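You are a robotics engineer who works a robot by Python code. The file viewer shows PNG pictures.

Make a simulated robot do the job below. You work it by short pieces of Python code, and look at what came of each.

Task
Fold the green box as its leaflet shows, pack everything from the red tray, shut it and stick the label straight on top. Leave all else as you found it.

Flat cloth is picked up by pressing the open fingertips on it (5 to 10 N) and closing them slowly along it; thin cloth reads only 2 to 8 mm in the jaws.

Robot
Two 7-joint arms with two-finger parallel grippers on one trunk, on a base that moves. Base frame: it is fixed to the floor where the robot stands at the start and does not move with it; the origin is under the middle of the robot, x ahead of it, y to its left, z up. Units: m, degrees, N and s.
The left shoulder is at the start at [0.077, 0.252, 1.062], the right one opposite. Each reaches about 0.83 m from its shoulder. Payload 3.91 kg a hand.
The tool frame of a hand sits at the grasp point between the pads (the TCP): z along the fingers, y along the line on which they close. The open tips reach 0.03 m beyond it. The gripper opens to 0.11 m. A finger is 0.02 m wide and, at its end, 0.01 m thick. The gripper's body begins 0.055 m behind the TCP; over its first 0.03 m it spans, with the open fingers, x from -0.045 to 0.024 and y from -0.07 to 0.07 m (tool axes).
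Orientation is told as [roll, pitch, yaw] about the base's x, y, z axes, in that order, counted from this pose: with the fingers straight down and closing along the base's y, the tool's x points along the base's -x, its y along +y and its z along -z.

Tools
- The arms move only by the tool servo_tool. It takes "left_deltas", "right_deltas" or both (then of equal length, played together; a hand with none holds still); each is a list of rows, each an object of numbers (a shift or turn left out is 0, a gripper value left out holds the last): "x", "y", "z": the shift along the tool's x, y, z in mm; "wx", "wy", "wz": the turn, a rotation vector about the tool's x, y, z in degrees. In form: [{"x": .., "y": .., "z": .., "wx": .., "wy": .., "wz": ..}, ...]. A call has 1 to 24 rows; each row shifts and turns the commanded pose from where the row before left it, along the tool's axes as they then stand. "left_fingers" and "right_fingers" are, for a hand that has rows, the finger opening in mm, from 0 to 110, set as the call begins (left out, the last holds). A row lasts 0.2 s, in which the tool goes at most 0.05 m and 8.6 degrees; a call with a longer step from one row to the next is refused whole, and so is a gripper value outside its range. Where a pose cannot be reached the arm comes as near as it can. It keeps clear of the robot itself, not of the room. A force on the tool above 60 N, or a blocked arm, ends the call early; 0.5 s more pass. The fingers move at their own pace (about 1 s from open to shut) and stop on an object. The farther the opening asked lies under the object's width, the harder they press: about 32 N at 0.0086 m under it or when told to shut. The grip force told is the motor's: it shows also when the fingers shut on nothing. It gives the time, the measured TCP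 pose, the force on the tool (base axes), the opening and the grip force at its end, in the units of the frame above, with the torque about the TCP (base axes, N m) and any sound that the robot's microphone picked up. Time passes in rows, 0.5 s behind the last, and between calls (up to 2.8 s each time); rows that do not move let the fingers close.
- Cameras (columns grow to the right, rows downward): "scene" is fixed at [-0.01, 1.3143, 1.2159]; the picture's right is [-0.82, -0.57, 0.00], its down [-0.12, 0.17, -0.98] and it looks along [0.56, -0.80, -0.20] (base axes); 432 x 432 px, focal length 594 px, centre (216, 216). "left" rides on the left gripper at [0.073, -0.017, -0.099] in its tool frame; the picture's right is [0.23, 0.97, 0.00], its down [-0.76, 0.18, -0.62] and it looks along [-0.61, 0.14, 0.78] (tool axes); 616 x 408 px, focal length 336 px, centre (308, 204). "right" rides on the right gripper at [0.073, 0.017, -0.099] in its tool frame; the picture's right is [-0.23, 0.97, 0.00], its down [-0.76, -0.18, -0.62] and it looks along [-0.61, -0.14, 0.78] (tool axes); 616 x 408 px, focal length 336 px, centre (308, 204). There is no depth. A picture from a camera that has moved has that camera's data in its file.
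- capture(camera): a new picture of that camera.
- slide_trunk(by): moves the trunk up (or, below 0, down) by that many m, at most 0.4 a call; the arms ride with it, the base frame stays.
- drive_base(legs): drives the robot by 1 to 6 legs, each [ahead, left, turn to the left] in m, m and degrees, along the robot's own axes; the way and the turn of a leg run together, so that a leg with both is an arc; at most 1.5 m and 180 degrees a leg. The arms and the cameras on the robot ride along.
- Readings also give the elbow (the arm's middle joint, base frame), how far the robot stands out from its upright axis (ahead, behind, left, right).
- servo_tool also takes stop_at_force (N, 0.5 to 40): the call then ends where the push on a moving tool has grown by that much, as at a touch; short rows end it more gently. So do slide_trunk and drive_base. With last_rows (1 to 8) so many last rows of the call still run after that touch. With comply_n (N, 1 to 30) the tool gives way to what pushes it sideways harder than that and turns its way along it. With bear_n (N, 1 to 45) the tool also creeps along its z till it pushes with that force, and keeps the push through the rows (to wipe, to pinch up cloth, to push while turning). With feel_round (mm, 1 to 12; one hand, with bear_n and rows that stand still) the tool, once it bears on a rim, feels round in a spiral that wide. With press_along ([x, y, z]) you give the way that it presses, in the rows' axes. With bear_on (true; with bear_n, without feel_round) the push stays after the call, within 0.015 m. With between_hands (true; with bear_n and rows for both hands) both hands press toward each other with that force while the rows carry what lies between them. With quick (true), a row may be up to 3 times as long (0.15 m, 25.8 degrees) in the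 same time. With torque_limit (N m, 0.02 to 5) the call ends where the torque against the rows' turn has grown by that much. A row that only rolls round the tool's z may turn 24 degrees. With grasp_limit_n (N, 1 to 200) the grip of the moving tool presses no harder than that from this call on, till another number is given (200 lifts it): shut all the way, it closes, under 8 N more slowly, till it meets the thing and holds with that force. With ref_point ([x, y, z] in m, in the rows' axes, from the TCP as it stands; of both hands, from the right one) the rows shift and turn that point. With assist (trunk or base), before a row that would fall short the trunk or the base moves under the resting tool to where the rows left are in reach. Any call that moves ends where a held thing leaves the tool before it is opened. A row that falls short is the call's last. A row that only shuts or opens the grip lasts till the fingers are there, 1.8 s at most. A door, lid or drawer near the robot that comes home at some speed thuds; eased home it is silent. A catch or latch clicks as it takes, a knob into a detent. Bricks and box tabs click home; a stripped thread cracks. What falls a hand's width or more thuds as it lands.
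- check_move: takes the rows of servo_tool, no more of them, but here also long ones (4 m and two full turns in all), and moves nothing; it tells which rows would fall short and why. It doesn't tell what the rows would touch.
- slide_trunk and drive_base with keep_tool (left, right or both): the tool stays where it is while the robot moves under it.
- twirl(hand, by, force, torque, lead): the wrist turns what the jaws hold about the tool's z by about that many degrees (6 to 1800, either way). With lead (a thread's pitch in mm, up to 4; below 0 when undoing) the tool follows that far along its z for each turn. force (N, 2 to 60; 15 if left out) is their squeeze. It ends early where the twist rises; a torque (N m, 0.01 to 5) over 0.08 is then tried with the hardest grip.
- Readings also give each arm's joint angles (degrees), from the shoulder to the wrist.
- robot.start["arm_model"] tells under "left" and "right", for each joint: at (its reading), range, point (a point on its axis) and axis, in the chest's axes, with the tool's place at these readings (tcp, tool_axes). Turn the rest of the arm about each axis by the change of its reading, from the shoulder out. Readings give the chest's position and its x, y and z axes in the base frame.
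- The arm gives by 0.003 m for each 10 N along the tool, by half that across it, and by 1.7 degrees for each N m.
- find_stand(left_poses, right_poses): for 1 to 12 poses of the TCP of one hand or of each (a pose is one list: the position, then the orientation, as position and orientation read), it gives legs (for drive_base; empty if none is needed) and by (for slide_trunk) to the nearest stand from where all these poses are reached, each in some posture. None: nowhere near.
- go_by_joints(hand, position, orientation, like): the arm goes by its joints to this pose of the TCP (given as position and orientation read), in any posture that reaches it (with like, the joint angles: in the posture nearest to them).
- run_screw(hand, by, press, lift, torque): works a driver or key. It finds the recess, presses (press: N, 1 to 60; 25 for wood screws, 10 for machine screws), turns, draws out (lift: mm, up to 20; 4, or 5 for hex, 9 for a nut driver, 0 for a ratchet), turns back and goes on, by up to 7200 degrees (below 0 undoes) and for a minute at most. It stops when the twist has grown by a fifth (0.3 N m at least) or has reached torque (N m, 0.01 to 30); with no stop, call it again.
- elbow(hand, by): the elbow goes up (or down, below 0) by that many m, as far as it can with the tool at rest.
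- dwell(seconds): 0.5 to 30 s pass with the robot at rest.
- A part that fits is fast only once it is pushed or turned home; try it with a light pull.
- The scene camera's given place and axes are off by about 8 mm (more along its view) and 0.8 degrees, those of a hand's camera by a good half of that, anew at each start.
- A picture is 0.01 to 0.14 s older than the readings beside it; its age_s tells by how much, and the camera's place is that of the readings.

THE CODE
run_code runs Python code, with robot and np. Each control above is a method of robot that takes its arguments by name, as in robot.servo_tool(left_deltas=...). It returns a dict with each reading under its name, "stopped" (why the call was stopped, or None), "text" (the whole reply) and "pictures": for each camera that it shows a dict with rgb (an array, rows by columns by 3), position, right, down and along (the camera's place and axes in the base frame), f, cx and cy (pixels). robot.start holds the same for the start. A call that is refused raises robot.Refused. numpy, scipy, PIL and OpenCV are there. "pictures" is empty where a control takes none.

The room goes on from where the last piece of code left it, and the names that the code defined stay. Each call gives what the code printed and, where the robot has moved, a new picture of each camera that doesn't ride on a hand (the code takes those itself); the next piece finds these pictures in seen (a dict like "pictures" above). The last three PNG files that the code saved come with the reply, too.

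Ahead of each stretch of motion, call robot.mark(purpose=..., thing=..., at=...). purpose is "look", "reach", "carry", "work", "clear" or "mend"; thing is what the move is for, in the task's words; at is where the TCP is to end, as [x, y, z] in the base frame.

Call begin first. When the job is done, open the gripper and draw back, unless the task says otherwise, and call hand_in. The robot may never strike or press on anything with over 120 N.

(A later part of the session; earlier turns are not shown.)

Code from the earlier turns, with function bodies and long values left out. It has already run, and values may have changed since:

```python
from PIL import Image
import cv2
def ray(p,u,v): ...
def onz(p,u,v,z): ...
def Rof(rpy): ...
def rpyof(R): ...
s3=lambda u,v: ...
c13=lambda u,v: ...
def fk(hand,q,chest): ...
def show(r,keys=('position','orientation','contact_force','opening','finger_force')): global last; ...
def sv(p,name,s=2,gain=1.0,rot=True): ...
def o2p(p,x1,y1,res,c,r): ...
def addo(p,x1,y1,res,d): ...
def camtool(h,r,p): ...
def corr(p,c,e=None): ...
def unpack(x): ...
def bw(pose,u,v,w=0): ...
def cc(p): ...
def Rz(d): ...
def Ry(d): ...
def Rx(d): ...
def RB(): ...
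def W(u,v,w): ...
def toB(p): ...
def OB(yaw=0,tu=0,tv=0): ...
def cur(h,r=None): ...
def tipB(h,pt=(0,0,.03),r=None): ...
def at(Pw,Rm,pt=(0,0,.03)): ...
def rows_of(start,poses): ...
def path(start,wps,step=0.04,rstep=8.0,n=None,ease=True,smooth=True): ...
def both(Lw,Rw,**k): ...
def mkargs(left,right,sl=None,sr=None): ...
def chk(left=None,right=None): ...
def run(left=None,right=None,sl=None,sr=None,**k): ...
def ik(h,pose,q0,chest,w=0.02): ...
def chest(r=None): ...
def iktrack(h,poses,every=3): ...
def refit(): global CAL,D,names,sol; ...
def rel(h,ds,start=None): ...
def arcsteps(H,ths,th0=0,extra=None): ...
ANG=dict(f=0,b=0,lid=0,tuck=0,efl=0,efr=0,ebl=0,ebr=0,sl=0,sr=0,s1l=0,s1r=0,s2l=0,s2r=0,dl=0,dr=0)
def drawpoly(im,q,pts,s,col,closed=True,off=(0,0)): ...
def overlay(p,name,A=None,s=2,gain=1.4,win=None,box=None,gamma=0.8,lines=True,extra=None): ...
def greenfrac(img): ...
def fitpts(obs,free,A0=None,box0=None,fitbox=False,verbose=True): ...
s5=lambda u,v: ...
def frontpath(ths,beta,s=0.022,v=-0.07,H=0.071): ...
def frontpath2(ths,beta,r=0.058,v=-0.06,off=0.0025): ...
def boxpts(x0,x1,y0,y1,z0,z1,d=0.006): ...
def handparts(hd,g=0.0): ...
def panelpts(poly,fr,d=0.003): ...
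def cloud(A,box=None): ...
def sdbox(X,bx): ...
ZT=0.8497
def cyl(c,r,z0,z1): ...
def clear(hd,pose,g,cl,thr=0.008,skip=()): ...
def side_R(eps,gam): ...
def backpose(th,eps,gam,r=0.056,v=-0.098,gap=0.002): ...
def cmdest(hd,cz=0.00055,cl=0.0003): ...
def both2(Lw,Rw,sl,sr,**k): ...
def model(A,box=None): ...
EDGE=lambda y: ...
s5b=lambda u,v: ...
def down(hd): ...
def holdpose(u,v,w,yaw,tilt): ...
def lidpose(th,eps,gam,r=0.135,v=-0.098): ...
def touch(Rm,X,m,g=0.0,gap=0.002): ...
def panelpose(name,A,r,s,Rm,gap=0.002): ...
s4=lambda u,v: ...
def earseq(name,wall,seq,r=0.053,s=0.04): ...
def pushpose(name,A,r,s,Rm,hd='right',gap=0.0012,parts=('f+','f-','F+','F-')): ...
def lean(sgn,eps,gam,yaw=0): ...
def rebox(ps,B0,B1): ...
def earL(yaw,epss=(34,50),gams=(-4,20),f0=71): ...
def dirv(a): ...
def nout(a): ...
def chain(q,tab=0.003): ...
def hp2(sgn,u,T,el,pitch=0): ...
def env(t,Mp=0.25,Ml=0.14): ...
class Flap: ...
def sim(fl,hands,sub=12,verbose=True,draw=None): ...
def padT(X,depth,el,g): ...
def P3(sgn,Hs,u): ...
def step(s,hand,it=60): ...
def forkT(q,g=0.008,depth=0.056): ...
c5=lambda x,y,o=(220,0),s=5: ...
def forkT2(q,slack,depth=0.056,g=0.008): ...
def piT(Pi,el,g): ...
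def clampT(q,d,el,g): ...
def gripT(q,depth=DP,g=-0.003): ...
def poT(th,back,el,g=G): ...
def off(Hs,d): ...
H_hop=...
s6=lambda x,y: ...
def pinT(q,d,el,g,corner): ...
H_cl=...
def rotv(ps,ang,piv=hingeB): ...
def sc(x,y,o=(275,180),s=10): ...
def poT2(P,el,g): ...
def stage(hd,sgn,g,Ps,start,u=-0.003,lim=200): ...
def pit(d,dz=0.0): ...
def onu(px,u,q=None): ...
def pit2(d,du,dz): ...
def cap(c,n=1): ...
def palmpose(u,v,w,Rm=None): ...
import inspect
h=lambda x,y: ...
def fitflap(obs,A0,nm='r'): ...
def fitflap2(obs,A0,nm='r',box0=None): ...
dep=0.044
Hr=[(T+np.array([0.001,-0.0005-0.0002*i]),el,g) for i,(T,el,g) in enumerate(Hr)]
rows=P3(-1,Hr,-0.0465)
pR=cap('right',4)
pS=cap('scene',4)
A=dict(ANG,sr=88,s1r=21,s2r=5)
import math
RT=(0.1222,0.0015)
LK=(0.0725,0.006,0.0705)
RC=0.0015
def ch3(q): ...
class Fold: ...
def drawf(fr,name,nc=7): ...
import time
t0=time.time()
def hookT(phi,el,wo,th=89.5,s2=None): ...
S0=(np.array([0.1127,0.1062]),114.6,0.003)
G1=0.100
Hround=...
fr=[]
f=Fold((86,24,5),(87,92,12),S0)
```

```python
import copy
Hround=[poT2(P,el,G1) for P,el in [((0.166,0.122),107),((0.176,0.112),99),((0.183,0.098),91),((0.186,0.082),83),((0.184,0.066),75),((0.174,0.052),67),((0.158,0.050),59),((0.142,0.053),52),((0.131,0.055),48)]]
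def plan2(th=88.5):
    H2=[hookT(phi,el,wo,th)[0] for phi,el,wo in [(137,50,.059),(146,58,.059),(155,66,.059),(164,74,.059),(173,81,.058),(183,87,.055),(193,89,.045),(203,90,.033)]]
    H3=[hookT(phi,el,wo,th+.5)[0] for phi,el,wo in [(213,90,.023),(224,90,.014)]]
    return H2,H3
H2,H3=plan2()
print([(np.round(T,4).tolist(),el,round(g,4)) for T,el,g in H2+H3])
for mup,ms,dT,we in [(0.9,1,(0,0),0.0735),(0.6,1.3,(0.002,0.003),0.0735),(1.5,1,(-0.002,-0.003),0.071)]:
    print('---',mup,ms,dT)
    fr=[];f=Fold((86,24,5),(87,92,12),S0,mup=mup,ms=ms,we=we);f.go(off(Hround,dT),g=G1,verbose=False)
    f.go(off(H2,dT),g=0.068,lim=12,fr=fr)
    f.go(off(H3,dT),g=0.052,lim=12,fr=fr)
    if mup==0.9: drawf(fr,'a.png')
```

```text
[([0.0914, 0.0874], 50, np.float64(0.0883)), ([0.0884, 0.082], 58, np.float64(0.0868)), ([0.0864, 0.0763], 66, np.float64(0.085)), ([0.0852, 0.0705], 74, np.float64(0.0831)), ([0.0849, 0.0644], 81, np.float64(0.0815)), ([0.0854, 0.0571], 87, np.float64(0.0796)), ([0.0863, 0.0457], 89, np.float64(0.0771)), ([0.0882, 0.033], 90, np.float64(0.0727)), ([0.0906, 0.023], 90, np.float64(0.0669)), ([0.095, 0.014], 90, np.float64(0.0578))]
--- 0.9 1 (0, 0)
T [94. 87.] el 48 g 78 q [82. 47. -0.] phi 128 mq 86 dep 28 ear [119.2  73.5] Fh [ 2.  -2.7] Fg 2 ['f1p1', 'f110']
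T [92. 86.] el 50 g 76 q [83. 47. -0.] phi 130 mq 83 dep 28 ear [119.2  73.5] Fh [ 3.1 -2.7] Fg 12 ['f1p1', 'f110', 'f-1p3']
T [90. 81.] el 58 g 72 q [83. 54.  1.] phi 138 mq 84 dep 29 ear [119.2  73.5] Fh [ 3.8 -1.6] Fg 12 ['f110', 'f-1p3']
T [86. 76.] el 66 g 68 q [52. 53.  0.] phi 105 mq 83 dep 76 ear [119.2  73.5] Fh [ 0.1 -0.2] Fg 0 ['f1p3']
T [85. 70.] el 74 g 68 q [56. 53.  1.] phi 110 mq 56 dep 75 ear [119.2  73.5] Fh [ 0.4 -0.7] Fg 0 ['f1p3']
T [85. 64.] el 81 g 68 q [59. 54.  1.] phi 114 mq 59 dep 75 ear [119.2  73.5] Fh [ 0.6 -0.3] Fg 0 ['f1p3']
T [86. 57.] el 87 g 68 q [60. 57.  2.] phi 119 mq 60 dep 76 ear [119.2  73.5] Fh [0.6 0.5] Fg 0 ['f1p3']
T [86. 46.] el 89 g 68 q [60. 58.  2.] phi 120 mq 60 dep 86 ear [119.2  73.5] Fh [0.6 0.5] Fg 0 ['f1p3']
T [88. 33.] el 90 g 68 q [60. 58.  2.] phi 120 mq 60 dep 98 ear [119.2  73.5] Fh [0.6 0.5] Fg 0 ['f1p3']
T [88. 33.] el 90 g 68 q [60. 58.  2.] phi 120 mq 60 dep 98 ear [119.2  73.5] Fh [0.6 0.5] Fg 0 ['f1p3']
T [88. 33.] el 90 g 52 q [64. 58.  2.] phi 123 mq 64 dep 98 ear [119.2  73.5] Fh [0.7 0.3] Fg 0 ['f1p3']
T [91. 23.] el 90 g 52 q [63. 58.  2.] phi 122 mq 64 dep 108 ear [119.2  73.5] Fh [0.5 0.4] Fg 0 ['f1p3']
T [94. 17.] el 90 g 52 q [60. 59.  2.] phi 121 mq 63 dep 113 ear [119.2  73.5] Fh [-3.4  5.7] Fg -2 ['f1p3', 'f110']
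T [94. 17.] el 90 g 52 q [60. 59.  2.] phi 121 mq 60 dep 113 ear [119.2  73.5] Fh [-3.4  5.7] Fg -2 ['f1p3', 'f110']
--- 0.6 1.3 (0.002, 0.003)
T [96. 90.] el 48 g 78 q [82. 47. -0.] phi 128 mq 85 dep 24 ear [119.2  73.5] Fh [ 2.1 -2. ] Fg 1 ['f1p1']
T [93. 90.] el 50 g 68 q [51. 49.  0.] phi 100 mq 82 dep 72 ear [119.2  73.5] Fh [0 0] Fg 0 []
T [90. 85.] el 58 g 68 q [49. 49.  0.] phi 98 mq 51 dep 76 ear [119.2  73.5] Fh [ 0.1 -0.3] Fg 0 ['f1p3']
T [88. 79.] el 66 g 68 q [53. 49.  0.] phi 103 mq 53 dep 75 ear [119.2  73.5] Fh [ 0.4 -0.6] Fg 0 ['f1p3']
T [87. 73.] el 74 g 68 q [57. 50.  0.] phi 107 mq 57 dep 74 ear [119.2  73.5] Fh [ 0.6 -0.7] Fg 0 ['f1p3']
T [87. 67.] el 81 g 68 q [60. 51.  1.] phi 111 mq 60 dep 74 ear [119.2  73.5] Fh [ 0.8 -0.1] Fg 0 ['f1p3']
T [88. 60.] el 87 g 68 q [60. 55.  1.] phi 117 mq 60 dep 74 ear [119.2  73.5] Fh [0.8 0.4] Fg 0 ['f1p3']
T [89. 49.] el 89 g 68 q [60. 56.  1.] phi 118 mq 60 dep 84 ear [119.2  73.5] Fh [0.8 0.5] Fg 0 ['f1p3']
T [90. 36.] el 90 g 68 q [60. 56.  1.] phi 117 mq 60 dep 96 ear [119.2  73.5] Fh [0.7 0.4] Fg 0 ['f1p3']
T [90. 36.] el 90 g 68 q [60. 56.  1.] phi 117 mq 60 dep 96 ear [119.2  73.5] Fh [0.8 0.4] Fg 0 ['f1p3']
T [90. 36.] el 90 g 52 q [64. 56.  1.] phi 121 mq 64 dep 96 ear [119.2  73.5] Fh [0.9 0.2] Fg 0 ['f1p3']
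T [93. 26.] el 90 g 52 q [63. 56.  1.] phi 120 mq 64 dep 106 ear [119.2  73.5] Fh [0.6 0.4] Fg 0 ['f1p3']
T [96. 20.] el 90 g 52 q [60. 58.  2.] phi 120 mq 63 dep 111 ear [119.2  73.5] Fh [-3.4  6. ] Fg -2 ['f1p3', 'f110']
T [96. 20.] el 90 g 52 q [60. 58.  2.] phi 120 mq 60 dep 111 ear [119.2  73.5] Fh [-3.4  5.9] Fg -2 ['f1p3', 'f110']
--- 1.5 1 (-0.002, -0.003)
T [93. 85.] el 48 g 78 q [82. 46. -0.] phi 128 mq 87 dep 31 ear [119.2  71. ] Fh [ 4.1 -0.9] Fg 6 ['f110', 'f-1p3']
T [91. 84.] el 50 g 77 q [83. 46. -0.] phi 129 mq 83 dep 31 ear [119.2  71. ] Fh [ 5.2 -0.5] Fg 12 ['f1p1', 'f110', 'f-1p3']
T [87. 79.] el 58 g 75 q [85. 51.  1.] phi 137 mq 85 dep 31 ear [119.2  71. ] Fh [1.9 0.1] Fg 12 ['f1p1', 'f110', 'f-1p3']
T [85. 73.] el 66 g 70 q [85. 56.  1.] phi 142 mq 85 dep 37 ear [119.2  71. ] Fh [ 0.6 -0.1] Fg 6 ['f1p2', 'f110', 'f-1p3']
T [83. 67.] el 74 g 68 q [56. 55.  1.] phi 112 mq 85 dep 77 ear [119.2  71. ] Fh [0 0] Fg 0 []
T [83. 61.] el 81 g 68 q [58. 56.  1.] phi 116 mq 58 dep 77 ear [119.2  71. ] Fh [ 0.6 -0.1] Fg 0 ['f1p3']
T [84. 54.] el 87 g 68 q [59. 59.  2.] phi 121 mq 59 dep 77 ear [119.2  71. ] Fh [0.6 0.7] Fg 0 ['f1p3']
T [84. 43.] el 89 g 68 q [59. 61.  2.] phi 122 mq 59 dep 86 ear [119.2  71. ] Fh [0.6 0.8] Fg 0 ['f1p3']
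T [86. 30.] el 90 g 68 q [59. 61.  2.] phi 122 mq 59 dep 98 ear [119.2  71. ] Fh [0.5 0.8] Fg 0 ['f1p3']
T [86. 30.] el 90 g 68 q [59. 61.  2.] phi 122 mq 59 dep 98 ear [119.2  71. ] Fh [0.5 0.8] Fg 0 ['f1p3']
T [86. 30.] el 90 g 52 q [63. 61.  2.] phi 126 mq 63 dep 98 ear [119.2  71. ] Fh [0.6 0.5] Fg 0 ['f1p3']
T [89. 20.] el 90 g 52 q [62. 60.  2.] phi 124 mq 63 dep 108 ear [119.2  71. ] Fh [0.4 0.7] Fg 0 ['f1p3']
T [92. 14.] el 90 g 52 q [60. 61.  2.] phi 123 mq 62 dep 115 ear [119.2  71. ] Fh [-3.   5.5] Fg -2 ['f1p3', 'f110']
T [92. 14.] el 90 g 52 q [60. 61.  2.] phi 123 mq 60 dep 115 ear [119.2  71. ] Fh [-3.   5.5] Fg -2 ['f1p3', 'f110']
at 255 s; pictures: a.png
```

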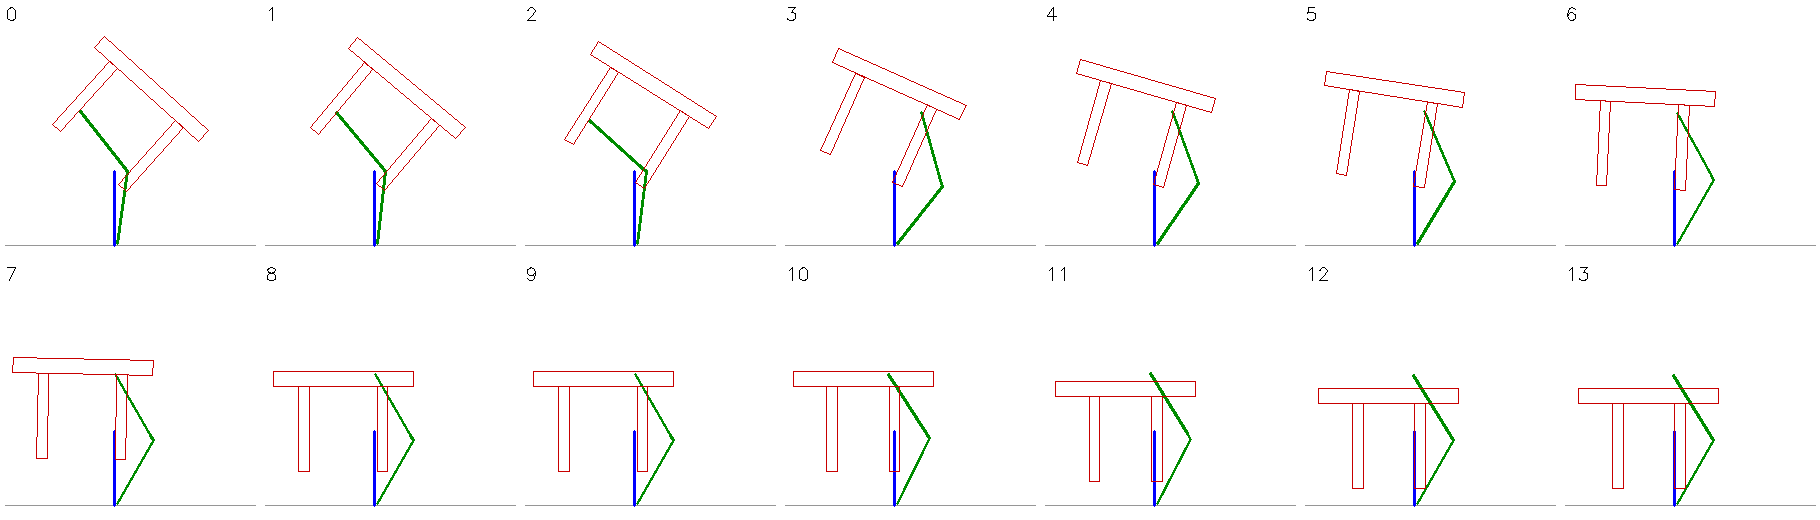

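```python
src=inspect.getsource(Fold.tick)
import textwrap
src=textwrap.dedent(src).replace('K=8000.','K=30000.').replace("N=K*pen*(1 if sg else 4)","N=K*pen*(1 if sg else 1.5)")
src=src.replace('/900','/3000').replace('math.degrees(ta[1])/9,','math.degrees(ta[1])/22,').replace('/500]','/1600]').replace('/6e4','/2e5').replace('0.93*v','0.96*v')
ns={};exec(src,globals(),ns);Fold.tick=ns['tick']
for mup,ms,dT,we in [(0.9,1,(0,0),0.0735),(0.6,1.3,(0.002,0.003),0.0735),(1.5,1,(-0.002,-0.003),0.071)]:
    print('---',mup,ms,dT)
    fr=[];f=Fold((86,24,5),(87,92,12),S0,mup=mup,ms=ms,we=we);f.go(off(Hround,dT),g=G1,verbose=False,n=2000)
    f.go(off(H2,dT),g=0.068,lim=12,fr=fr,n=2500)
    f.go(off(H3,dT),g=0.052,lim=12,fr=fr,n=2500)
    if mup==0.9: drawf(fr,'a.png')
```

```text
--- 0.9 1 (0, 0)
T [95. 89.] el 48 g 86 q [86. 45. -1.] phi 130 mq 86 dep 20 ear [119.2  73.5] Fh [4.8 2.1] Fg 12 ['f100', 'f-1p3']
T [93. 89.] el 50 g 86 q [88. 45. -1.] phi 132 mq 88 dep 20 ear [119.2  73.5] Fh [4.7 2.2] Fg 12 ['f100', 'f-1p3']
T [90. 83.] el 58 g 84 q [88. 52.  1.] phi 141 mq 88 dep 20 ear [119.2  73.5] Fh [3.9 2.9] Fg 12 ['f100', 'f-1p3']
T [87. 78.] el 66 g 83 q [88. 60.  2.] phi 150 mq 88 dep 20 ear [119.2  73.5] Fh [3.7 3.3] Fg 12 ['f100', 'f-1p3']
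T [86. 72.] el 74 g 81 q [88. 67.  3.] phi 158 mq 88 dep 20 ear [119.2  73.5] Fh [3.5 3.5] Fg 12 ['f100', 'f-1p3']
T [86. 67.] el 81 g 80 q [88. 74.  4.] phi 166 mq 88 dep 20 ear [119.2  73.5] Fh [3.4 5.6] Fg 12 ['f100', 'f-1p3']
T [86. 63.] el 87 g 79 q [88. 79.  5.] phi 172 mq 88 dep 20 ear [119.2  73.5] Fh [ 2.9 11.4] Fg 12 ['f1p1', 'f100', 'f-1p3']
T [86. 52.] el 89 g 79 q [88. 87.  7.] phi 181 mq 88 dep 20 ear [119.1  73.2] Fh [ 0.7 12.7] Fg 12 ['f1p1', 'f-1p3', 'e1', 'e2']
T [88. 38.] el 90 g 77 q [87. 97.  8.] phi 192 mq 88 dep 20 ear [119.7  72.2] Fh [-0.6 10.5] Fg 12 ['f1p1', 'f-1p3', 'e1', 'e2']
T [88. 38.] el 90 g 77 q [87. 97.  8.] phi 193 mq 87 dep 20 ear [119.7  72.2] Fh [-0.6 10.4] Fg 12 ['f1p1', 'f-1p3', 'e1', 'e2']
T [88. 38.] el 90 g 77 q [87. 97.  8.] phi 193 mq 87 dep 20 ear [119.7  72.2] Fh [-0.6 10.4] Fg 12 ['f1p1', 'f-1p3', 'e1', 'e2']
T [90. 27.] el 90 g 74 q [ 87. 105.   9.] phi 201 mq 87 dep 20 ear [120.4  71.4] Fh [-2.   7.9] Fg 12 ['f1p1', 'f-1p3', 'e1', 'e2']
T [94. 16.] el 90 g 69 q [ 86. 114.  10.] phi 210 mq 87 dep 20 ear [122.1  70.6] Fh [-3.8  4.5] Fg 12 ['f1p1', 'f-1p3', 'e1', 'e2']
T [94. 16.] el 90 g 69 q [ 86. 114.  10.] phi 210 mq 86 dep 20 ear [122.1  70.6] Fh [-3.8  4.4] Fg 12 ['f1p1', 'f-1p3', 'e1', 'e2']
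--- 0.6 1.3 (0.002, 0.003)
T [97. 92.] el 48 g 83 q [85. 45. -1.] phi 130 mq 85 dep 17 ear [119.2  73.5] Fh [4.9 1.7] Fg 12 ['f100', 'f-1p3']
T [95. 91.] el 50 g 83 q [87. 46. -1.] phi 132 mq 87 dep 17 ear [119.2  73.5] Fh [4.7 1.9] Fg 12 ['f100', 'f-1p3']
T [92. 87.] el 58 g 82 q [87. 53.  1.] phi 141 mq 87 dep 17 ear [119.2  73.5] Fh [3.8 3.2] Fg 12 ['f100', 'f-1p3']
T [89. 81.] el 66 g 81 q [87. 60.  2.] phi 149 mq 87 dep 17 ear [119.2  73.5] Fh [3.5 3.9] Fg 12 ['f100', 'f-1p3']
T [88. 76.] el 74 g 80 q [87. 68.  3.] phi 158 mq 87 dep 17 ear [119.2  73.5] Fh [3.1 4.5] Fg 12 ['f100', 'f-1p3']
T [88. 71.] el 81 g 79 q [87. 74.  4.] phi 165 mq 87 dep 17 ear [119.2  73.5] Fh [2.9 6.7] Fg 12 ['f100', 'f-1p3']
T [88. 65.] el 87 g 79 q [87. 80.  5.] phi 172 mq 87 dep 17 ear [119.2  73.5] Fh [ 1.9 10.7] Fg 12 ['f1p1', 'f100', 'f-1p3']
T [88. 53.] el 89 g 79 q [86. 89.  7.] phi 182 mq 87 dep 17 ear [119.3  73. ] Fh [0.2 9.4] Fg 12 ['f1p1', 'f-1p3', 'e2']
T [90. 40.] el 90 g 77 q [86. 99.  8.] phi 193 mq 86 dep 17 ear [119.8  71.7] Fh [-1.2  7.4] Fg 12 ['f1p1', 'f-1p3', 'e2']
T [90. 40.] el 90 g 77 q [86. 99.  8.] phi 193 mq 86 dep 17 ear [119.8  71.7] Fh [-1.2  7.3] Fg 12 ['f1p1', 'f-1p3', 'e2']
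T [90. 40.] el 90 g 77 q [86. 99.  8.] phi 193 mq 86 dep 17 ear [119.8  71.7] Fh [-1.2  7.3] Fg 12 ['f1p1', 'f-1p3', 'e2']
T [92. 29.] el 90 g 73 q [ 86. 107.   9.] phi 202 mq 86 dep 17 ear [120.5  70.7] Fh [-2.7  5.1] Fg 12 ['f1p1', 'f-1p3', 'e2']
T [96. 18.] el 90 g 68 q [ 85. 116.  10.] phi 211 mq 86 dep 17 ear [122.3  69.9] Fh [-4.9  2.2] Fg 12 ['f1p1', 'f-1p3', 'e2']
T [96. 18.] el 90 g 68 q [ 85. 116.  10.] phi 211 mq 85 dep 17 ear [122.3  69.9] Fh [-4.8  2.1] Fg 12 ['f1p1', 'f-1p3', 'e2']
--- 1.5 1 (-0.002, -0.003)
T [94. 86.] el 48 g 88 q [87. 44. -1.] phi 130 mq 87 dep 24 ear [119.2  71. ] Fh [5.6 1.7] Fg 12 ['f100', 'f-1p3']
T [91. 85.] el 50 g 88 q [88. 44. -1.] phi 132 mq 88 dep 24 ear [119.2  71. ] Fh [5.5 1.8] Fg 12 ['f100', 'f-1p3']
T [88. 80.] el 58 g 87 q [89. 51.  1.] phi 141 mq 89 dep 24 ear [119.2  71. ] Fh [4.7 2.3] Fg 12 ['f100', 'f-1p3']
T [86. 74.] el 66 g 85 q [89. 59.  2.] phi 150 mq 89 dep 24 ear [119.2  71. ] Fh [4.5 2.2] Fg 12 ['f100', 'f-1p3']
T [85. 69.] el 74 g 83 q [89. 66.  3.] phi 159 mq 89 dep 24 ear [119.2  71. ] Fh [4.2 2.2] Fg 12 ['f100', 'f-1p3']
T [84. 63.] el 81 g 81 q [89. 73.  4.] phi 166 mq 89 dep 24 ear [119.2  71. ] Fh [4.1 4. ] Fg 12 ['f100', 'f-1p3']
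T [85. 59.] el 87 g 79 q [89. 78.  5.] phi 173 mq 89 dep 24 ear [119.2  71. ] Fh [4.1 9.7] Fg 12 ['f100', 'f-1p3']
T [85. 54.] el 89 g 79 q [89. 83.  6.] phi 178 mq 89 dep 24 ear [119.2  71. ] Fh [ 2.6 21.8] Fg 12 ['f1p1', 'f100', 'f-1p3']
T [86. 39.] el 90 g 78 q [89. 93.  7.] phi 189 mq 89 dep 23 ear [119.2  71. ] Fh [ 0.3 18.7] Fg 12 ['f1p1', 'f-1p3']
T [86. 39.] el 90 g 78 q [89. 93.  7.] phi 189 mq 89 dep 24 ear [119.2  71. ] Fh [ 0.3 18.6] Fg 12 ['f1p1', 'f-1p3']
T [86. 39.] el 90 g 78 q [89. 93.  7.] phi 189 mq 89 dep 24 ear [119.2  71. ] Fh [ 0.3 18.6] Fg 12 ['f1p1', 'f-1p3']
T [89. 28.] el 90 g 75 q [ 88. 103.   7.] phi 197 mq 89 dep 23 ear [119.2  71. ] Fh [ 0.2 16.8] Fg 12 ['f1p1', 'f-1p3']
T [92. 18.] el 90 g 71 q [ 86. 112.   8.] phi 206 mq 88 dep 23 ear [120.5  70.1] Fh [-2.6 12.4] Fg 12 ['f1p1', 'f-1p3', 'e2']
T [92. 17.] el 90 g 71 q [ 86. 112.   8.] phi 206 mq 86 dep 23 ear [120.5  70.1] Fh [-1.9 12.9] Fg 12 ['f1p1', 'f-1p3', 'e2']
at 255 s; pictures: a.png
```

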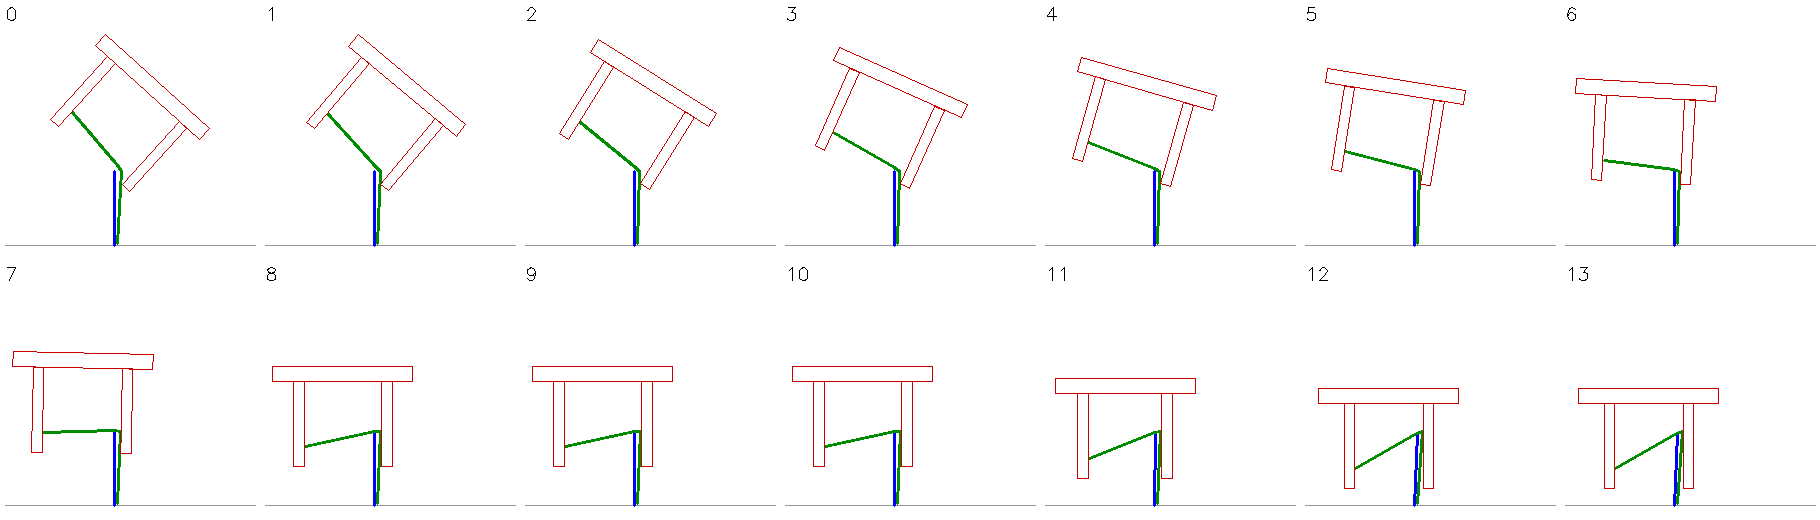

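```python
def hookD(phi,dep,wo=None,el=None,th=89.5):
    "hand pose with the wall's edge dep deep on the inner pad; either the outer tip's height or el is given"
    from scipy.optimize import brentq
    if el is None: el=brentq(lambda e:hookT(phi,e,wo,th)[1]-dep,20,120)
    else: wo=brentq(lambda w:hookT(phi,el,w,th)[1]-dep,-0.03,0.08)
    return hookT(phi,el,wo,th)[0]
DEP=0.010
Hround=[poT2(P,el,G1) for P,el in [((0.166,0.122),107),((0.176,0.112),99),((0.183,0.098),91),((0.186,0.082),83),((0.184,0.066),75),((0.175,0.053),67),((0.160,0.050),59),((0.146,0.053),51),((0.134,0.056),44),((0.1285,0.0565),41.5)]]
H2=[hookD(phi,DEP,wo=0.060) for phi in (137,145,153,161,169,177)]+[hookD(phi,DEP,el=87) for phi in (188,200)]
H3=[hookD(phi,DEP,el=87,th=90) for phi in (211,222)]
H4=[hookD(234,DEP,el=87,th=90)]
print([(np.round(T,4).tolist(),round(el,1),round(g,4)) for T,el,g in H2+H3+H4])
def full(mup,ms,dT,we,ve=0.1192,fr=None,vb=True):
    f=Fold((86,24,5),(87,92,12),S0,mup=mup,ms=ms,we=we,ve=ve);f.go(off(Hround,dT),g=G1,verbose=False,n=2000)
    k=dict(fr=fr,n=2500,verbose=vb)
    f.go(off(H2,dT),g=0.068,lim=12,**k);f.go(off(H3,dT),g=0.054,lim=12,**k);f.go(off(H4,dT),g=0.042,lim=12,**k)
    for g,lim,ww in [(0.027,20,0.010),(0.012,25,0.012)]:
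        f.go(off([poT2((0.1235,ww),88,g)],dT),g=g,lim=lim,**k)
    return f
fr=[];full(0.9,1,(0,0),0.0735,fr=fr);drawf(fr,'a.png',nc=8)
print();full(1.5,1.2,(0,-0.001),0.0735,0.117)
```

```text
[([0.0918, 0.0901], 47.1, np.float64(0.0885)), ([0.0888, 0.0856], 54.2, np.float64(0.0873)), ([0.0865, 0.0806], 61.3, np.float64(0.0859)), ([0.085, 0.0754], 68.5, np.float64(0.0843)), ([0.0841, 0.07], 75.9, np.float64(0.0826)), ([0.0841, 0.0646], 83.5, np.float64(0.0808)), ([0.0846, 0.0524], 87, np.float64(0.0792)), ([0.0863, 0.0371], 87, np.float64(0.0755)), ([0.0889, 0.024], 87, np.float64(0.0697)), ([0.0931, 0.0124], 87, np.float64(0.0613)), ([0.0989, 0.0019], 87, np.float64(0.0497))]
T [97. 95.] el 42 g 86 q [88. 45. -1.] phi 132 mq 88 dep 6 ear [119.2  73.5] Fh [4.5 2.6] Fg 12 ['f100', 'f-1p3']
T [93. 92.] el 47 g 86 q [89. 49.  0.] phi 138 mq 89 dep 6 ear [119.2  73.5] Fh [3.7 4. ] Fg 12 ['f100', 'f-1p3']
T [90. 88.] el 54 g 85 q [89. 55.  2.] phi 146 mq 89 dep 6 ear [119.2  73.5] Fh [3.6 4.3] Fg 12 ['f100', 'f-1p3']
T [88. 83.] el 61 g 84 q [89. 62.  3.] phi 154 mq 89 dep 6 ear [119.2  73.5] Fh [3.4 4.6] Fg 12 ['f100', 'f-1p3']
T [86. 78.] el 69 g 82 q [89. 69.  4.] phi 162 mq 89 dep 6 ear [119.2  73.5] Fh [3.1 4.9] Fg 12 ['f100', 'f-1p3']
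T [85. 73.] el 76 g 81 q [89. 76.  5.] phi 170 mq 89 dep 6 ear [119.2  73.5] Fh [2.9 5.1] Fg 12 ['f100', 'f-1p3']
T [85. 67.] el 84 g 80 q [89. 83.  6.] phi 178 mq 89 dep 6 ear [119.2  73.3] Fh [2.6 5.2] Fg 12 ['f100', 'f-1p3', 'e1']
T [85. 59.] el 87 g 78 q [89. 90.  7.] phi 186 mq 89 dep 6 ear [119.7  72.8] Fh [ 2.9 13. ] Fg 12 ['f100', 'f-1p3', 'e1']
T [88. 43.] el 87 g 74 q [ 88. 102.   8.] phi 198 mq 89 dep 6 ear [120.8  72. ] Fh [ 4.  11.4] Fg 12 ['f100', 'f-1p3', 'e1']
T [88. 43.] el 87 g 74 q [ 88. 102.   8.] phi 198 mq 88 dep 6 ear [120.8  72. ] Fh [ 4.1 11.2] Fg 12 ['f100', 'f-1p3', 'e1']
T [88. 43.] el 87 g 74 q [ 88. 102.   8.] phi 198 mq 88 dep 6 ear [120.8  72. ] Fh [ 4.1 11.2] Fg 12 ['f100', 'f-1p3', 'e1']
T [91. 29.] el 87 g 68 q [ 88. 113.   9.] phi 210 mq 88 dep 6 ear [121.9  71.3] Fh [ 5.8 10.4] Fg 12 ['f1p1', 'f100', 'f-1p3', 'e1']
T [95. 17.] el 87 g 58 q [ 87. 124.  10.] phi 221 mq 88 dep 6 ear [122.7  70.7] Fh [6.3 8.7] Fg 12 ['f1p1', 'f100', 'f-1p3', 'e0', 'e1']
T [95. 17.] el 87 g 58 q [ 87. 124.  10.] phi 221 mq 87 dep 6 ear [122.7  70.7] Fh [6.3 8.6] Fg 12 ['f1p1', 'f100', 'f-1p3', 'e0', 'e1']
T [95. 17.] el 87 g 58 q [ 87. 124.  10.] phi 221 mq 87 dep 6 ear [122.7  70.7] Fh [6.3 8.6] Fg 12 ['f1p1', 'f100', 'f-1p3', 'e0', 'e1']
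T [101.   6.] el 87 g 45 q [ 87. 128.  20.] phi 235 mq 87 dep 6 ear [122.9  70.6] Fh [7.2 7.5] Fg 10 ['f1p1', 'f100', 'f-1p3', 'e0', 'e1']
T [101.   6.] el 87 g 45 q [ 87. 128.  20.] phi 235 mq 87 dep 6 ear [122.9  70.6] Fh [7.3 7.4] Fg 10 ['f1p1', 'f100', 'f-1p3', 'e0', 'e1']
T [107.   5.] el 87 g 32 q [ 88. 125.  34.] phi 247 mq 88 dep 0 ear [122.2  70.7] Fh [26.4  6.3] Fg 19 ['f1p1', 'f100', 'f-1p3', 'e0', 'e1', 'e2', 'floor']
T [110.   5.] el 88 g 29 q [ 88. 109.  54.] phi 251 mq 88 dep 0 ear [121.7  71.6] Fh [ -1.5 -10.8] Fg 8 ['f1p1', 'f-1p3', 'e1', 'e2', 'floor']
T [110.   5.] el 88 g 29 q [ 88. 109.  54.] phi 251 mq 88 dep 0 ear [121.7  71.6] Fh [ -1.5 -10.8] Fg 7 ['f1p1', 'f-1p3', 'e1', 'e2', 'floor']
T [115.   5.] el 88 g 16 q [88. 81. 93.] phi 262 mq 88 dep 0 ear [120.8  73.3] Fh [ 17.5 -11.1] Fg 15 ['f1p1', 'f100', 'f-1p3', 'e1', 'e2', 'floor']
T [117.   8.] el 88 g 13 q [88. 78. 98.] phi 264 mq 88 dep -3 ear [121.6  73.4] Fh [-0.5 -8.6] Fg 5 ['f1p1', 'f-112', 'e1', 'e2', 'floor']
T [117.   8.] el 88 g 13 q [88. 78. 98.] phi 264 mq 88 dep -3 ear [121.6  73.4] Fh [-0.5 -8.6] Fg 5 ['f1p1', 'f-112', 'e1', 'e2', 'floor']

T [97. 94.] el 42 g 88 q [87. 44. -1.] phi 130 mq 87 dep 10 ear [117.   73.5] Fh [5.4 1.9] Fg 12 ['f100', 'f-1p3']
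T [93. 91.] el 47 g 87 q [88. 48.  0.] phi 137 mq 88 dep 10 ear [117.   73.5] Fh [4.5 3.3] Fg 12 ['f100', 'f-1p3']
T [90. 86.] el 54 g 86 q [88. 55.  1.] phi 145 mq 88 dep 10 ear [117.   73.5] Fh [4.2 3.4] Fg 12 ['f100', 'f-1p3']
T [88. 81.] el 61 g 84 q [89. 62.  2.] phi 153 mq 89 dep 10 ear [117.   73.5] Fh [4.  3.6] Fg 12 ['f100', 'f-1p3']
T [86. 76.] el 69 g 83 q [89. 68.  3.] phi 160 mq 89 dep 10 ear [117.   73.5] Fh [3.7 3.7] Fg 12 ['f100', 'f-1p3']
T [85. 71.] el 76 g 81 q [89. 75.  5.] phi 168 mq 89 dep 10 ear [117.   73.5] Fh [3.4 3.8] Fg 12 ['f100', 'f-1p3']
T [85. 66.] el 84 g 80 q [89. 82.  6.] phi 176 mq 89 dep 10 ear [117.   73.5] Fh [3.  3.9] Fg 12 ['f100', 'f-1p3']
T [86. 62.] el 87 g 79 q [88. 86.  6.] phi 180 mq 89 dep 10 ear [117.1  73.3] Fh [ 3.2 22.1] Fg 12 ['f1p1', 'f100', 'f-1p3', 'e2']
T [87. 46.] el 87 g 76 q [88. 97.  8.] phi 193 mq 88 dep 10 ear [118.5  72. ] Fh [ 2.7 19.6] Fg 12 ['f1p1', 'f100', 'f-1p3', 'e2']
T [87. 46.] el 87 g 76 q [88. 97.  8.] phi 193 mq 88 dep 10 ear [118.5  71.9] Fh [ 2.7 19.4] Fg 12 ['f1p1', 'f100', 'f-1p3', 'e2']
T [87. 46.] el 87 g 76 q [88. 97.  8.] phi 193 mq 88 dep 10 ear [118.5  71.9] Fh [ 2.7 19.4] Fg 12 ['f1p1', 'f100', 'f-1p3', 'e2']
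T [90. 32.] el 87 g 71 q [ 87. 108.   9.] phi 205 mq 88 dep 9 ear [119.5  70.7] Fh [ 2.3 17.1] Fg 12 ['f1p1', 'f100', 'f-1p3', 'e2']
T [93. 18.] el 87 g 62 q [ 87. 119.  11.] phi 217 mq 87 dep 9 ear [120.7  69.8] Fh [ 0.9 13.7] Fg 12 ['f1p1', 'f100', 'f-1p3', 'e2']
T [93. 18.] el 87 g 62 q [ 87. 119.  11.] phi 217 mq 87 dep 9 ear [120.7  69.8] Fh [ 1.  13.6] Fg 12 ['f1p1', 'f100', 'f-1p3', 'e2']
T [93. 18.] el 87 g 62 q [ 87. 119.  11.] phi 217 mq 87 dep 9 ear [120.7  69.8] Fh [ 1.  13.6] Fg 12 ['f1p1', 'f100', 'f-1p3', 'e2']
T [99.  6.] el 87 g 49 q [ 87. 131.  12.] phi 230 mq 87 dep 9 ear [123.1  69.8] Fh [0.7 9.4] Fg 12 ['f1p1', 'f100', 'f-1p3', 'e0', 'e1', 'e2']
T [99.  6.] el 87 g 49 q [ 87. 131.  12.] phi 230 mq 87 dep 9 ear [123.1  69.8] Fh [0.8 9.3] Fg 12 ['f1p1', 'f100', 'f-1p3', 'e0', 'e1', 'e2']
T [100.   5.] el 87 g 48 q [ 87. 131.  13.] phi 231 mq 87 dep 9 ear [123.3  69.8] Fh [2.5 8.8] Fg 20 ['f1p1', 'f100', 'f-1p3', 'e0', 'e1', 'e2']
T [108.   4.] el 88 g 46 q [ 82. 125.  27.] phi 235 mq 87 dep 9 ear [129.  70.] Fh [ -6.4 -11.4] Fg 20 ['f1p1', 'f-1p3', 'e0', 'e1', 'e2']
T [111.   5.] el 88 g 29 q [87. 98. 67.] phi 252 mq 87 dep 1 ear [123.5  72.4] Fh [ 3.3 -9.5] Fg 6 ['f1p1', 'f-1p3', 'e0', 'e1']
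T [115.   4.] el 88 g 16 q [88. 81. 92.] phi 262 mq 88 dep 1 ear [121.8  73. ] Fh [ 17.4 -10. ] Fg 16 ['f1p1', 'f100', 'f-1p3', 'e0', 'floor']
T [118.   5.] el 88 g 14 q [87. 79. 97.] phi 264 mq 88 dep 1 ear [123.1  73.2] Fh [  1.3 -13.4] Fg 7 ['f1p1', 'f-1p3', 'e0', 'e1', 'floor']
T [118.   5.] el 88 g 14 q [87. 79. 97.] phi 264 mq 87 dep 1 ear [123.1  73.2] Fh [  1.3 -13.4] Fg 7 ['f1p1', 'f-1p3', 'e0', 'e1', 'floor']
at 255 s; pictures: none, as the robot has not moved
```

```python
Hround=[poT2(P,el,G1) for P,el in [((0.163,0.124),110.5),((0.172,0.116),103),((0.181,0.104),95),((0.186,0.089),87),((0.186,0.073),79),((0.180,0.059),71),((0.168,0.052),63),((0.153,0.052),55),((0.139,0.055),47.5),((0.1305,0.056),43.5)]]
us=[-0.047,-0.046,-0.042,-0.033,-0.022,-0.011,-0.004,-0.002,-0.002,-0.002]
rows=P3(-1,Hround,us)
cl=cloud(dict(ANG,sr=50,s1r=45,s2r=2));cl={k:v for k,v in cl.items() if k not in('sr','s1r','s2r')}
print([clear('right',ps,G1,cl,thr=0.006) for ps in rows]);iktrack('right',rows)
robot.mark(purpose='reach',thing='right inner wall of the green box: take it by its edge and shoulder',at=[float(x) for x in rows[-1][0]])
r=run(None,rows,sr=cur('right'),right_fingers=100,grasp_limit_n=200);cmdR=rows[-1]
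pR=cap('right',4);pS=cap('scene',4)
A=dict(ANG,sr=85,s1r=45,s2r=0)
overlay(pR,'a.png',A=A,s=2);overlay(pS,'b.png',A=A,s=5,win=(270,130,432,280))
```

```text
[[], [], [], [], [], [], [], [], [], []]
0 [ 124.   25. -104.  119.  -86.   98.  -92.] 0.0 0.0 [ 0.45 -0.31  1.23]
3 [ 119.   44.  -99.  123.  -88.   81. -106.] 0.0 0.0 [ 0.39 -0.41  1.19]
6 [ 108.   54.  -94.  117.  -81.   62. -126.] 0.0 0.0 [ 0.36 -0.45  1.15]
9 [  99.   58.  -87.  115.  -66.   50. -141.] 0.0 0.0 [ 0.33 -0.46  1.13]
t 257.0 stopped None
  left [0.5118, 0.1522, 0.8868] [-0.3, -28.8, 4.5] [-2.0, 2.5, 37.7] 0.0093 12.0 q [125.4, 20.8, -126.8, 126.2, -129.0, 69.7, -57.6] elb [0.4569, 0.3996, 1.2234]
  right [0.5153, -0.0841, 0.9601] [45.8, 0.6, 4.4] [0.8, -1.3, 0.0] 0.1006 0.2 q [99.6, 57.0, -87.6, 114.4, -66.3, 51.1, -140.4] elb [0.3385, -0.4623, 1.1291]
   ["right joints allow a turn about the tool's z of: [350.0, -30.0]", 'stops so far: 1, the hardest at 104 N']
   right err mm [ 0.4  1.1 -2.5] deg [-0.7  0.5  0.2] tipB [-0.0019 -0.0952  0.0895] F_B [ 0.7 -1.4  0. ]
at 257 s; pictures: scene, a.png, b.png
```

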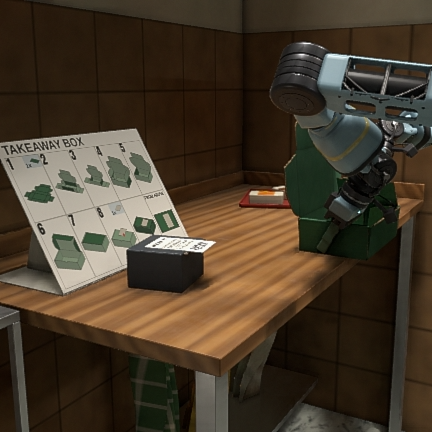

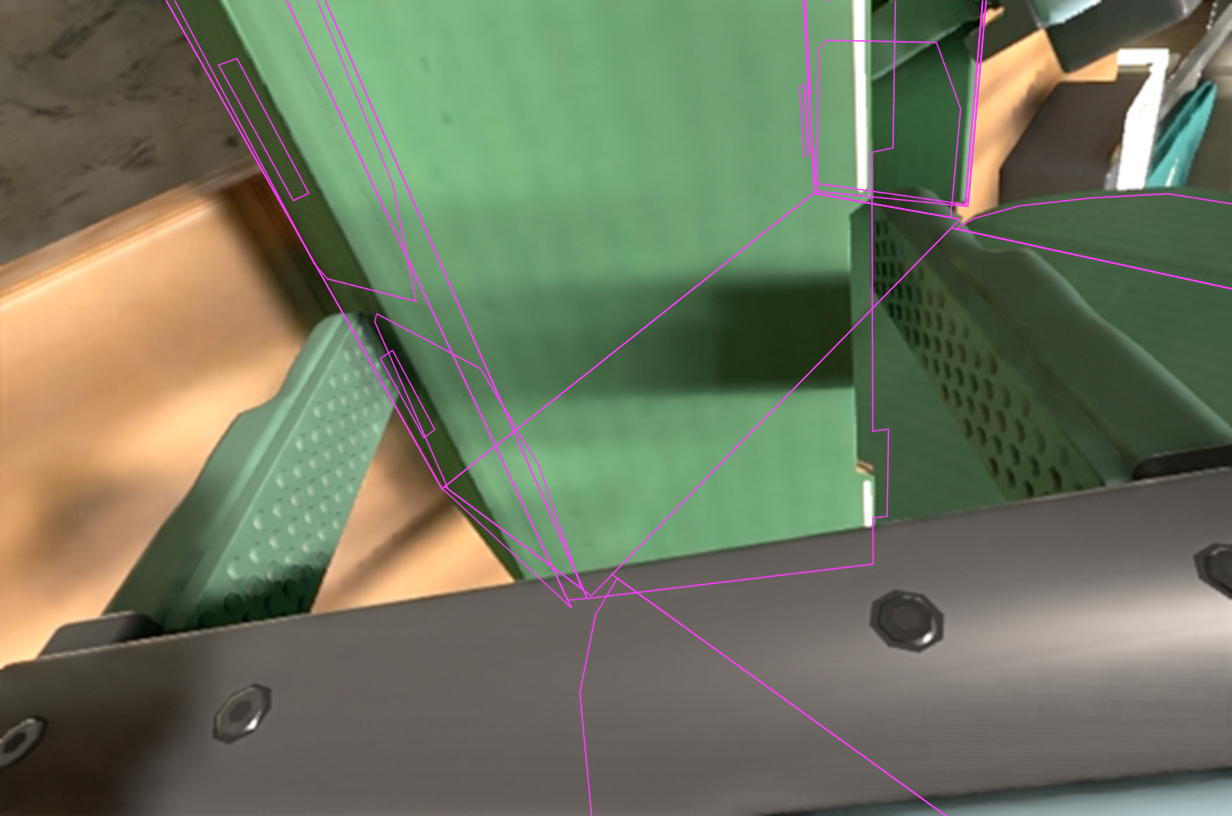

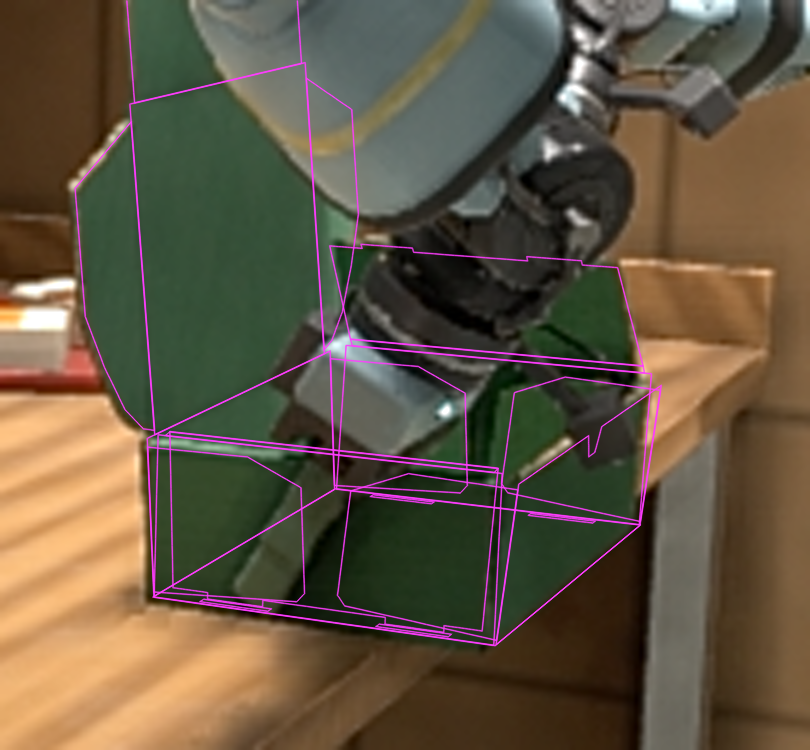

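```python
def ray2(p,px_):
    "line in the (v,w) plane of an edge that runs along u, from two pixels; mirrored to the right side"
    q=cc(p);o=toB(q['position']);ds=[RB().T@ray(q,*x)[1] for x in px_]
    out=[]
    for d in ds: dd=np.array([-d[1],d[2]]);out.append(dd/np.linalg.norm(dd))
    return np.array([-o[1],o[2]]),out,o,ds
o2,d_edge,o,ds=ray2(pR,[h(853,215),h(858,465)]);print(o2,d_edge)
_,d_sh,_,_=ray2(pR,[h(222,0),h(525,577)]);print(d_sh)
# shoulder: on the circle round the root
from scipy.optimize import brentq
d=np.mean(d_sh,0);t=brentq(lambda t:np.linalg.norm(o2+d*t-RT)-LK[0],0.05,0.16);K=o2+d*t;th=np.degrees(np.arctan2(K[1]-RT[1],K[0]-RT[0]));print('shoulder',K,th)
d=np.mean(d_edge,0)
T=tipB('right');T=np.array([-T[1],T[2]]);el=90-45.8
for t in (0.085,0.09,0.095,0.1,0.105,0.11,0.115,0.12):
    X=o2+d*t;us_=[o[0]+x[0]*t/np.hypot(x[1],x[2]) for x in ds]
    print(t,np.round(X,4),'len %.4f'%np.linalg.norm(X-K),'phi %.0f'%np.degrees(np.arctan2(*(X-K)[::-1])),'u',np.round(us_,4),'dep %.4f lat %.4f'%((X-T)@dirv(el),(X-T)@nout(el)))
print(toB(onz(cc(pS),270+(622+.5)/5-.5,130+(275+.5)/5-.5,ZT+0.13)))
overlay(pS,'b.png',A=A,s=10,win=(370,170,420,240),lines=False)
```

```text
[0.1707 0.1841] [array([-0.873 , -0.4878]), array([-0.8726, -0.4885])]
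[array([-0.321 , -0.9471]), array([-0.3257, -0.9455])]
shoulder [0.1328 0.0732] 81.55398741744604
0.085 [0.0966 0.1426] len 0.0783 phi 118 u [-0.0284  0.0163] dep 0.0380 lat -0.0371
0.09 [0.0922 0.1402] len 0.0783 phi 121 u [-0.026   0.0213] dep 0.0332 lat -0.0384
0.095 [0.0878 0.1377] len 0.0787 phi 125 u [-0.0237  0.0263] dep 0.0283 lat -0.0397
0.1 [0.0835 0.1353] len 0.0793 phi 129 u [-0.0214  0.0312] dep 0.0235 lat -0.0410
0.105 [0.0791 0.1328] len 0.0803 phi 132 u [-0.019   0.0362] dep 0.0187 lat -0.0423
0.11 [0.0747 0.1304] len 0.0815 phi 135 u [-0.0167  0.0412] dep 0.0138 lat -0.0436
0.115 [0.0704 0.128 ] len 0.0831 phi 139 u [-0.0143  0.0462] dep 0.0090 lat -0.0449
0.12 [0.066  0.1255] len 0.0849 phi 142 u [-0.012   0.0511] dep 0.0042 lat -0.0462
[-0.0682 -0.0913  0.13  ]
at 257 s; pictures: b.png
```

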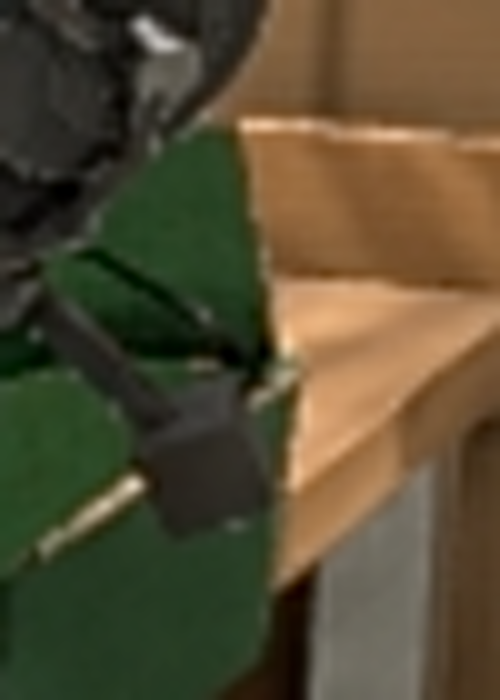

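```python
Hg=hookD(131.5,0.0105,wo=0.059,th=88.8);print(Hg)
Hn=(np.array([0.0952,0.0895]),44.2,0.1006)
f=Fold((81.5,44.5,-1),(87,88,12),Hn);f.go([Hn],n=2000);f.go([Hg],g=0.092,n=2000)
rows=P3(-1,[Hg],-0.001)
r=run(None,rows,sr=cmdest('right'),right_fingers=93);cmdR=rows[-1]
pR=cap('right',4);pS=cap('scene',4)
A=dict(ANG,sr=86,s1r=43,s2r=0)
overlay(pR,'a.png',A=A,s=2,lines=False)
```

```text
(array([0.0947, 0.0923]), 42.15620958360906, np.float64(0.08987726688561937))
T [96. 89.] el 44 g 101 q [82. 44. -1.] phi 125 mq 83 dep 27 ear [119.2  73.5] Fh [ 2.5 -0.2] Fg 1 ['f100']
T [96. 89.] el 44 g 101 q [82. 44. -1.] phi 125 mq 82 dep 27 ear [119.2  73.5] Fh [ 2.5 -0.2] Fg 1 ['f100']
T [96. 89.] el 44 g 92 q [85. 44. -1.] phi 129 mq 85 dep 20 ear [119.2  73.5] Fh [ 2.8 -1.4] Fg 1 ['f100']
T [96. 92.] el 42 g 92 q [87. 44. -1.] phi 130 mq 87 dep 13 ear [119.2  73.5] Fh [ 2.9 -1.4] Fg 1 ['f100']
T [96. 92.] el 42 g 92 q [87. 44. -1.] phi 131 mq 87 dep 13 ear [119.2  73.5] Fh [ 2.8 -1.4] Fg 1 ['f100']
t 257.8 stopped None
  left [0.5119, 0.152, 0.8868] [-0.4, -28.8, 4.2] [-2.2, 5.0, 36.5] 0.0092 11.7 q [125.3, 20.9, -126.9, 126.0, -129.2, 69.4, -57.9] elb [0.4594, 0.3995, 1.2238]
  right [0.517, -0.0861, 0.9637] [48.5, -0.7, 4.3] [0.4, -2.6, 0.3] 0.0927 0.8 q [97.8, 57.9, -86.3, 114.3, -64.3, 49.4, -143.7] elb [0.3304, -0.4651, 1.1214]
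   ["right joints allow a turn about the tool's z of: [360.0, -30.0]", 'stops so far: 1, the hardest at 104 N']
   right err mm [ 0.9 -1.8  1.6] deg [ 0.7 -0.6  0.1] tipB [ 0.0001 -0.0964  0.0941] F_B [ 0.2 -2.6  0.3]
at 258 s; pictures: scene, a.png
```

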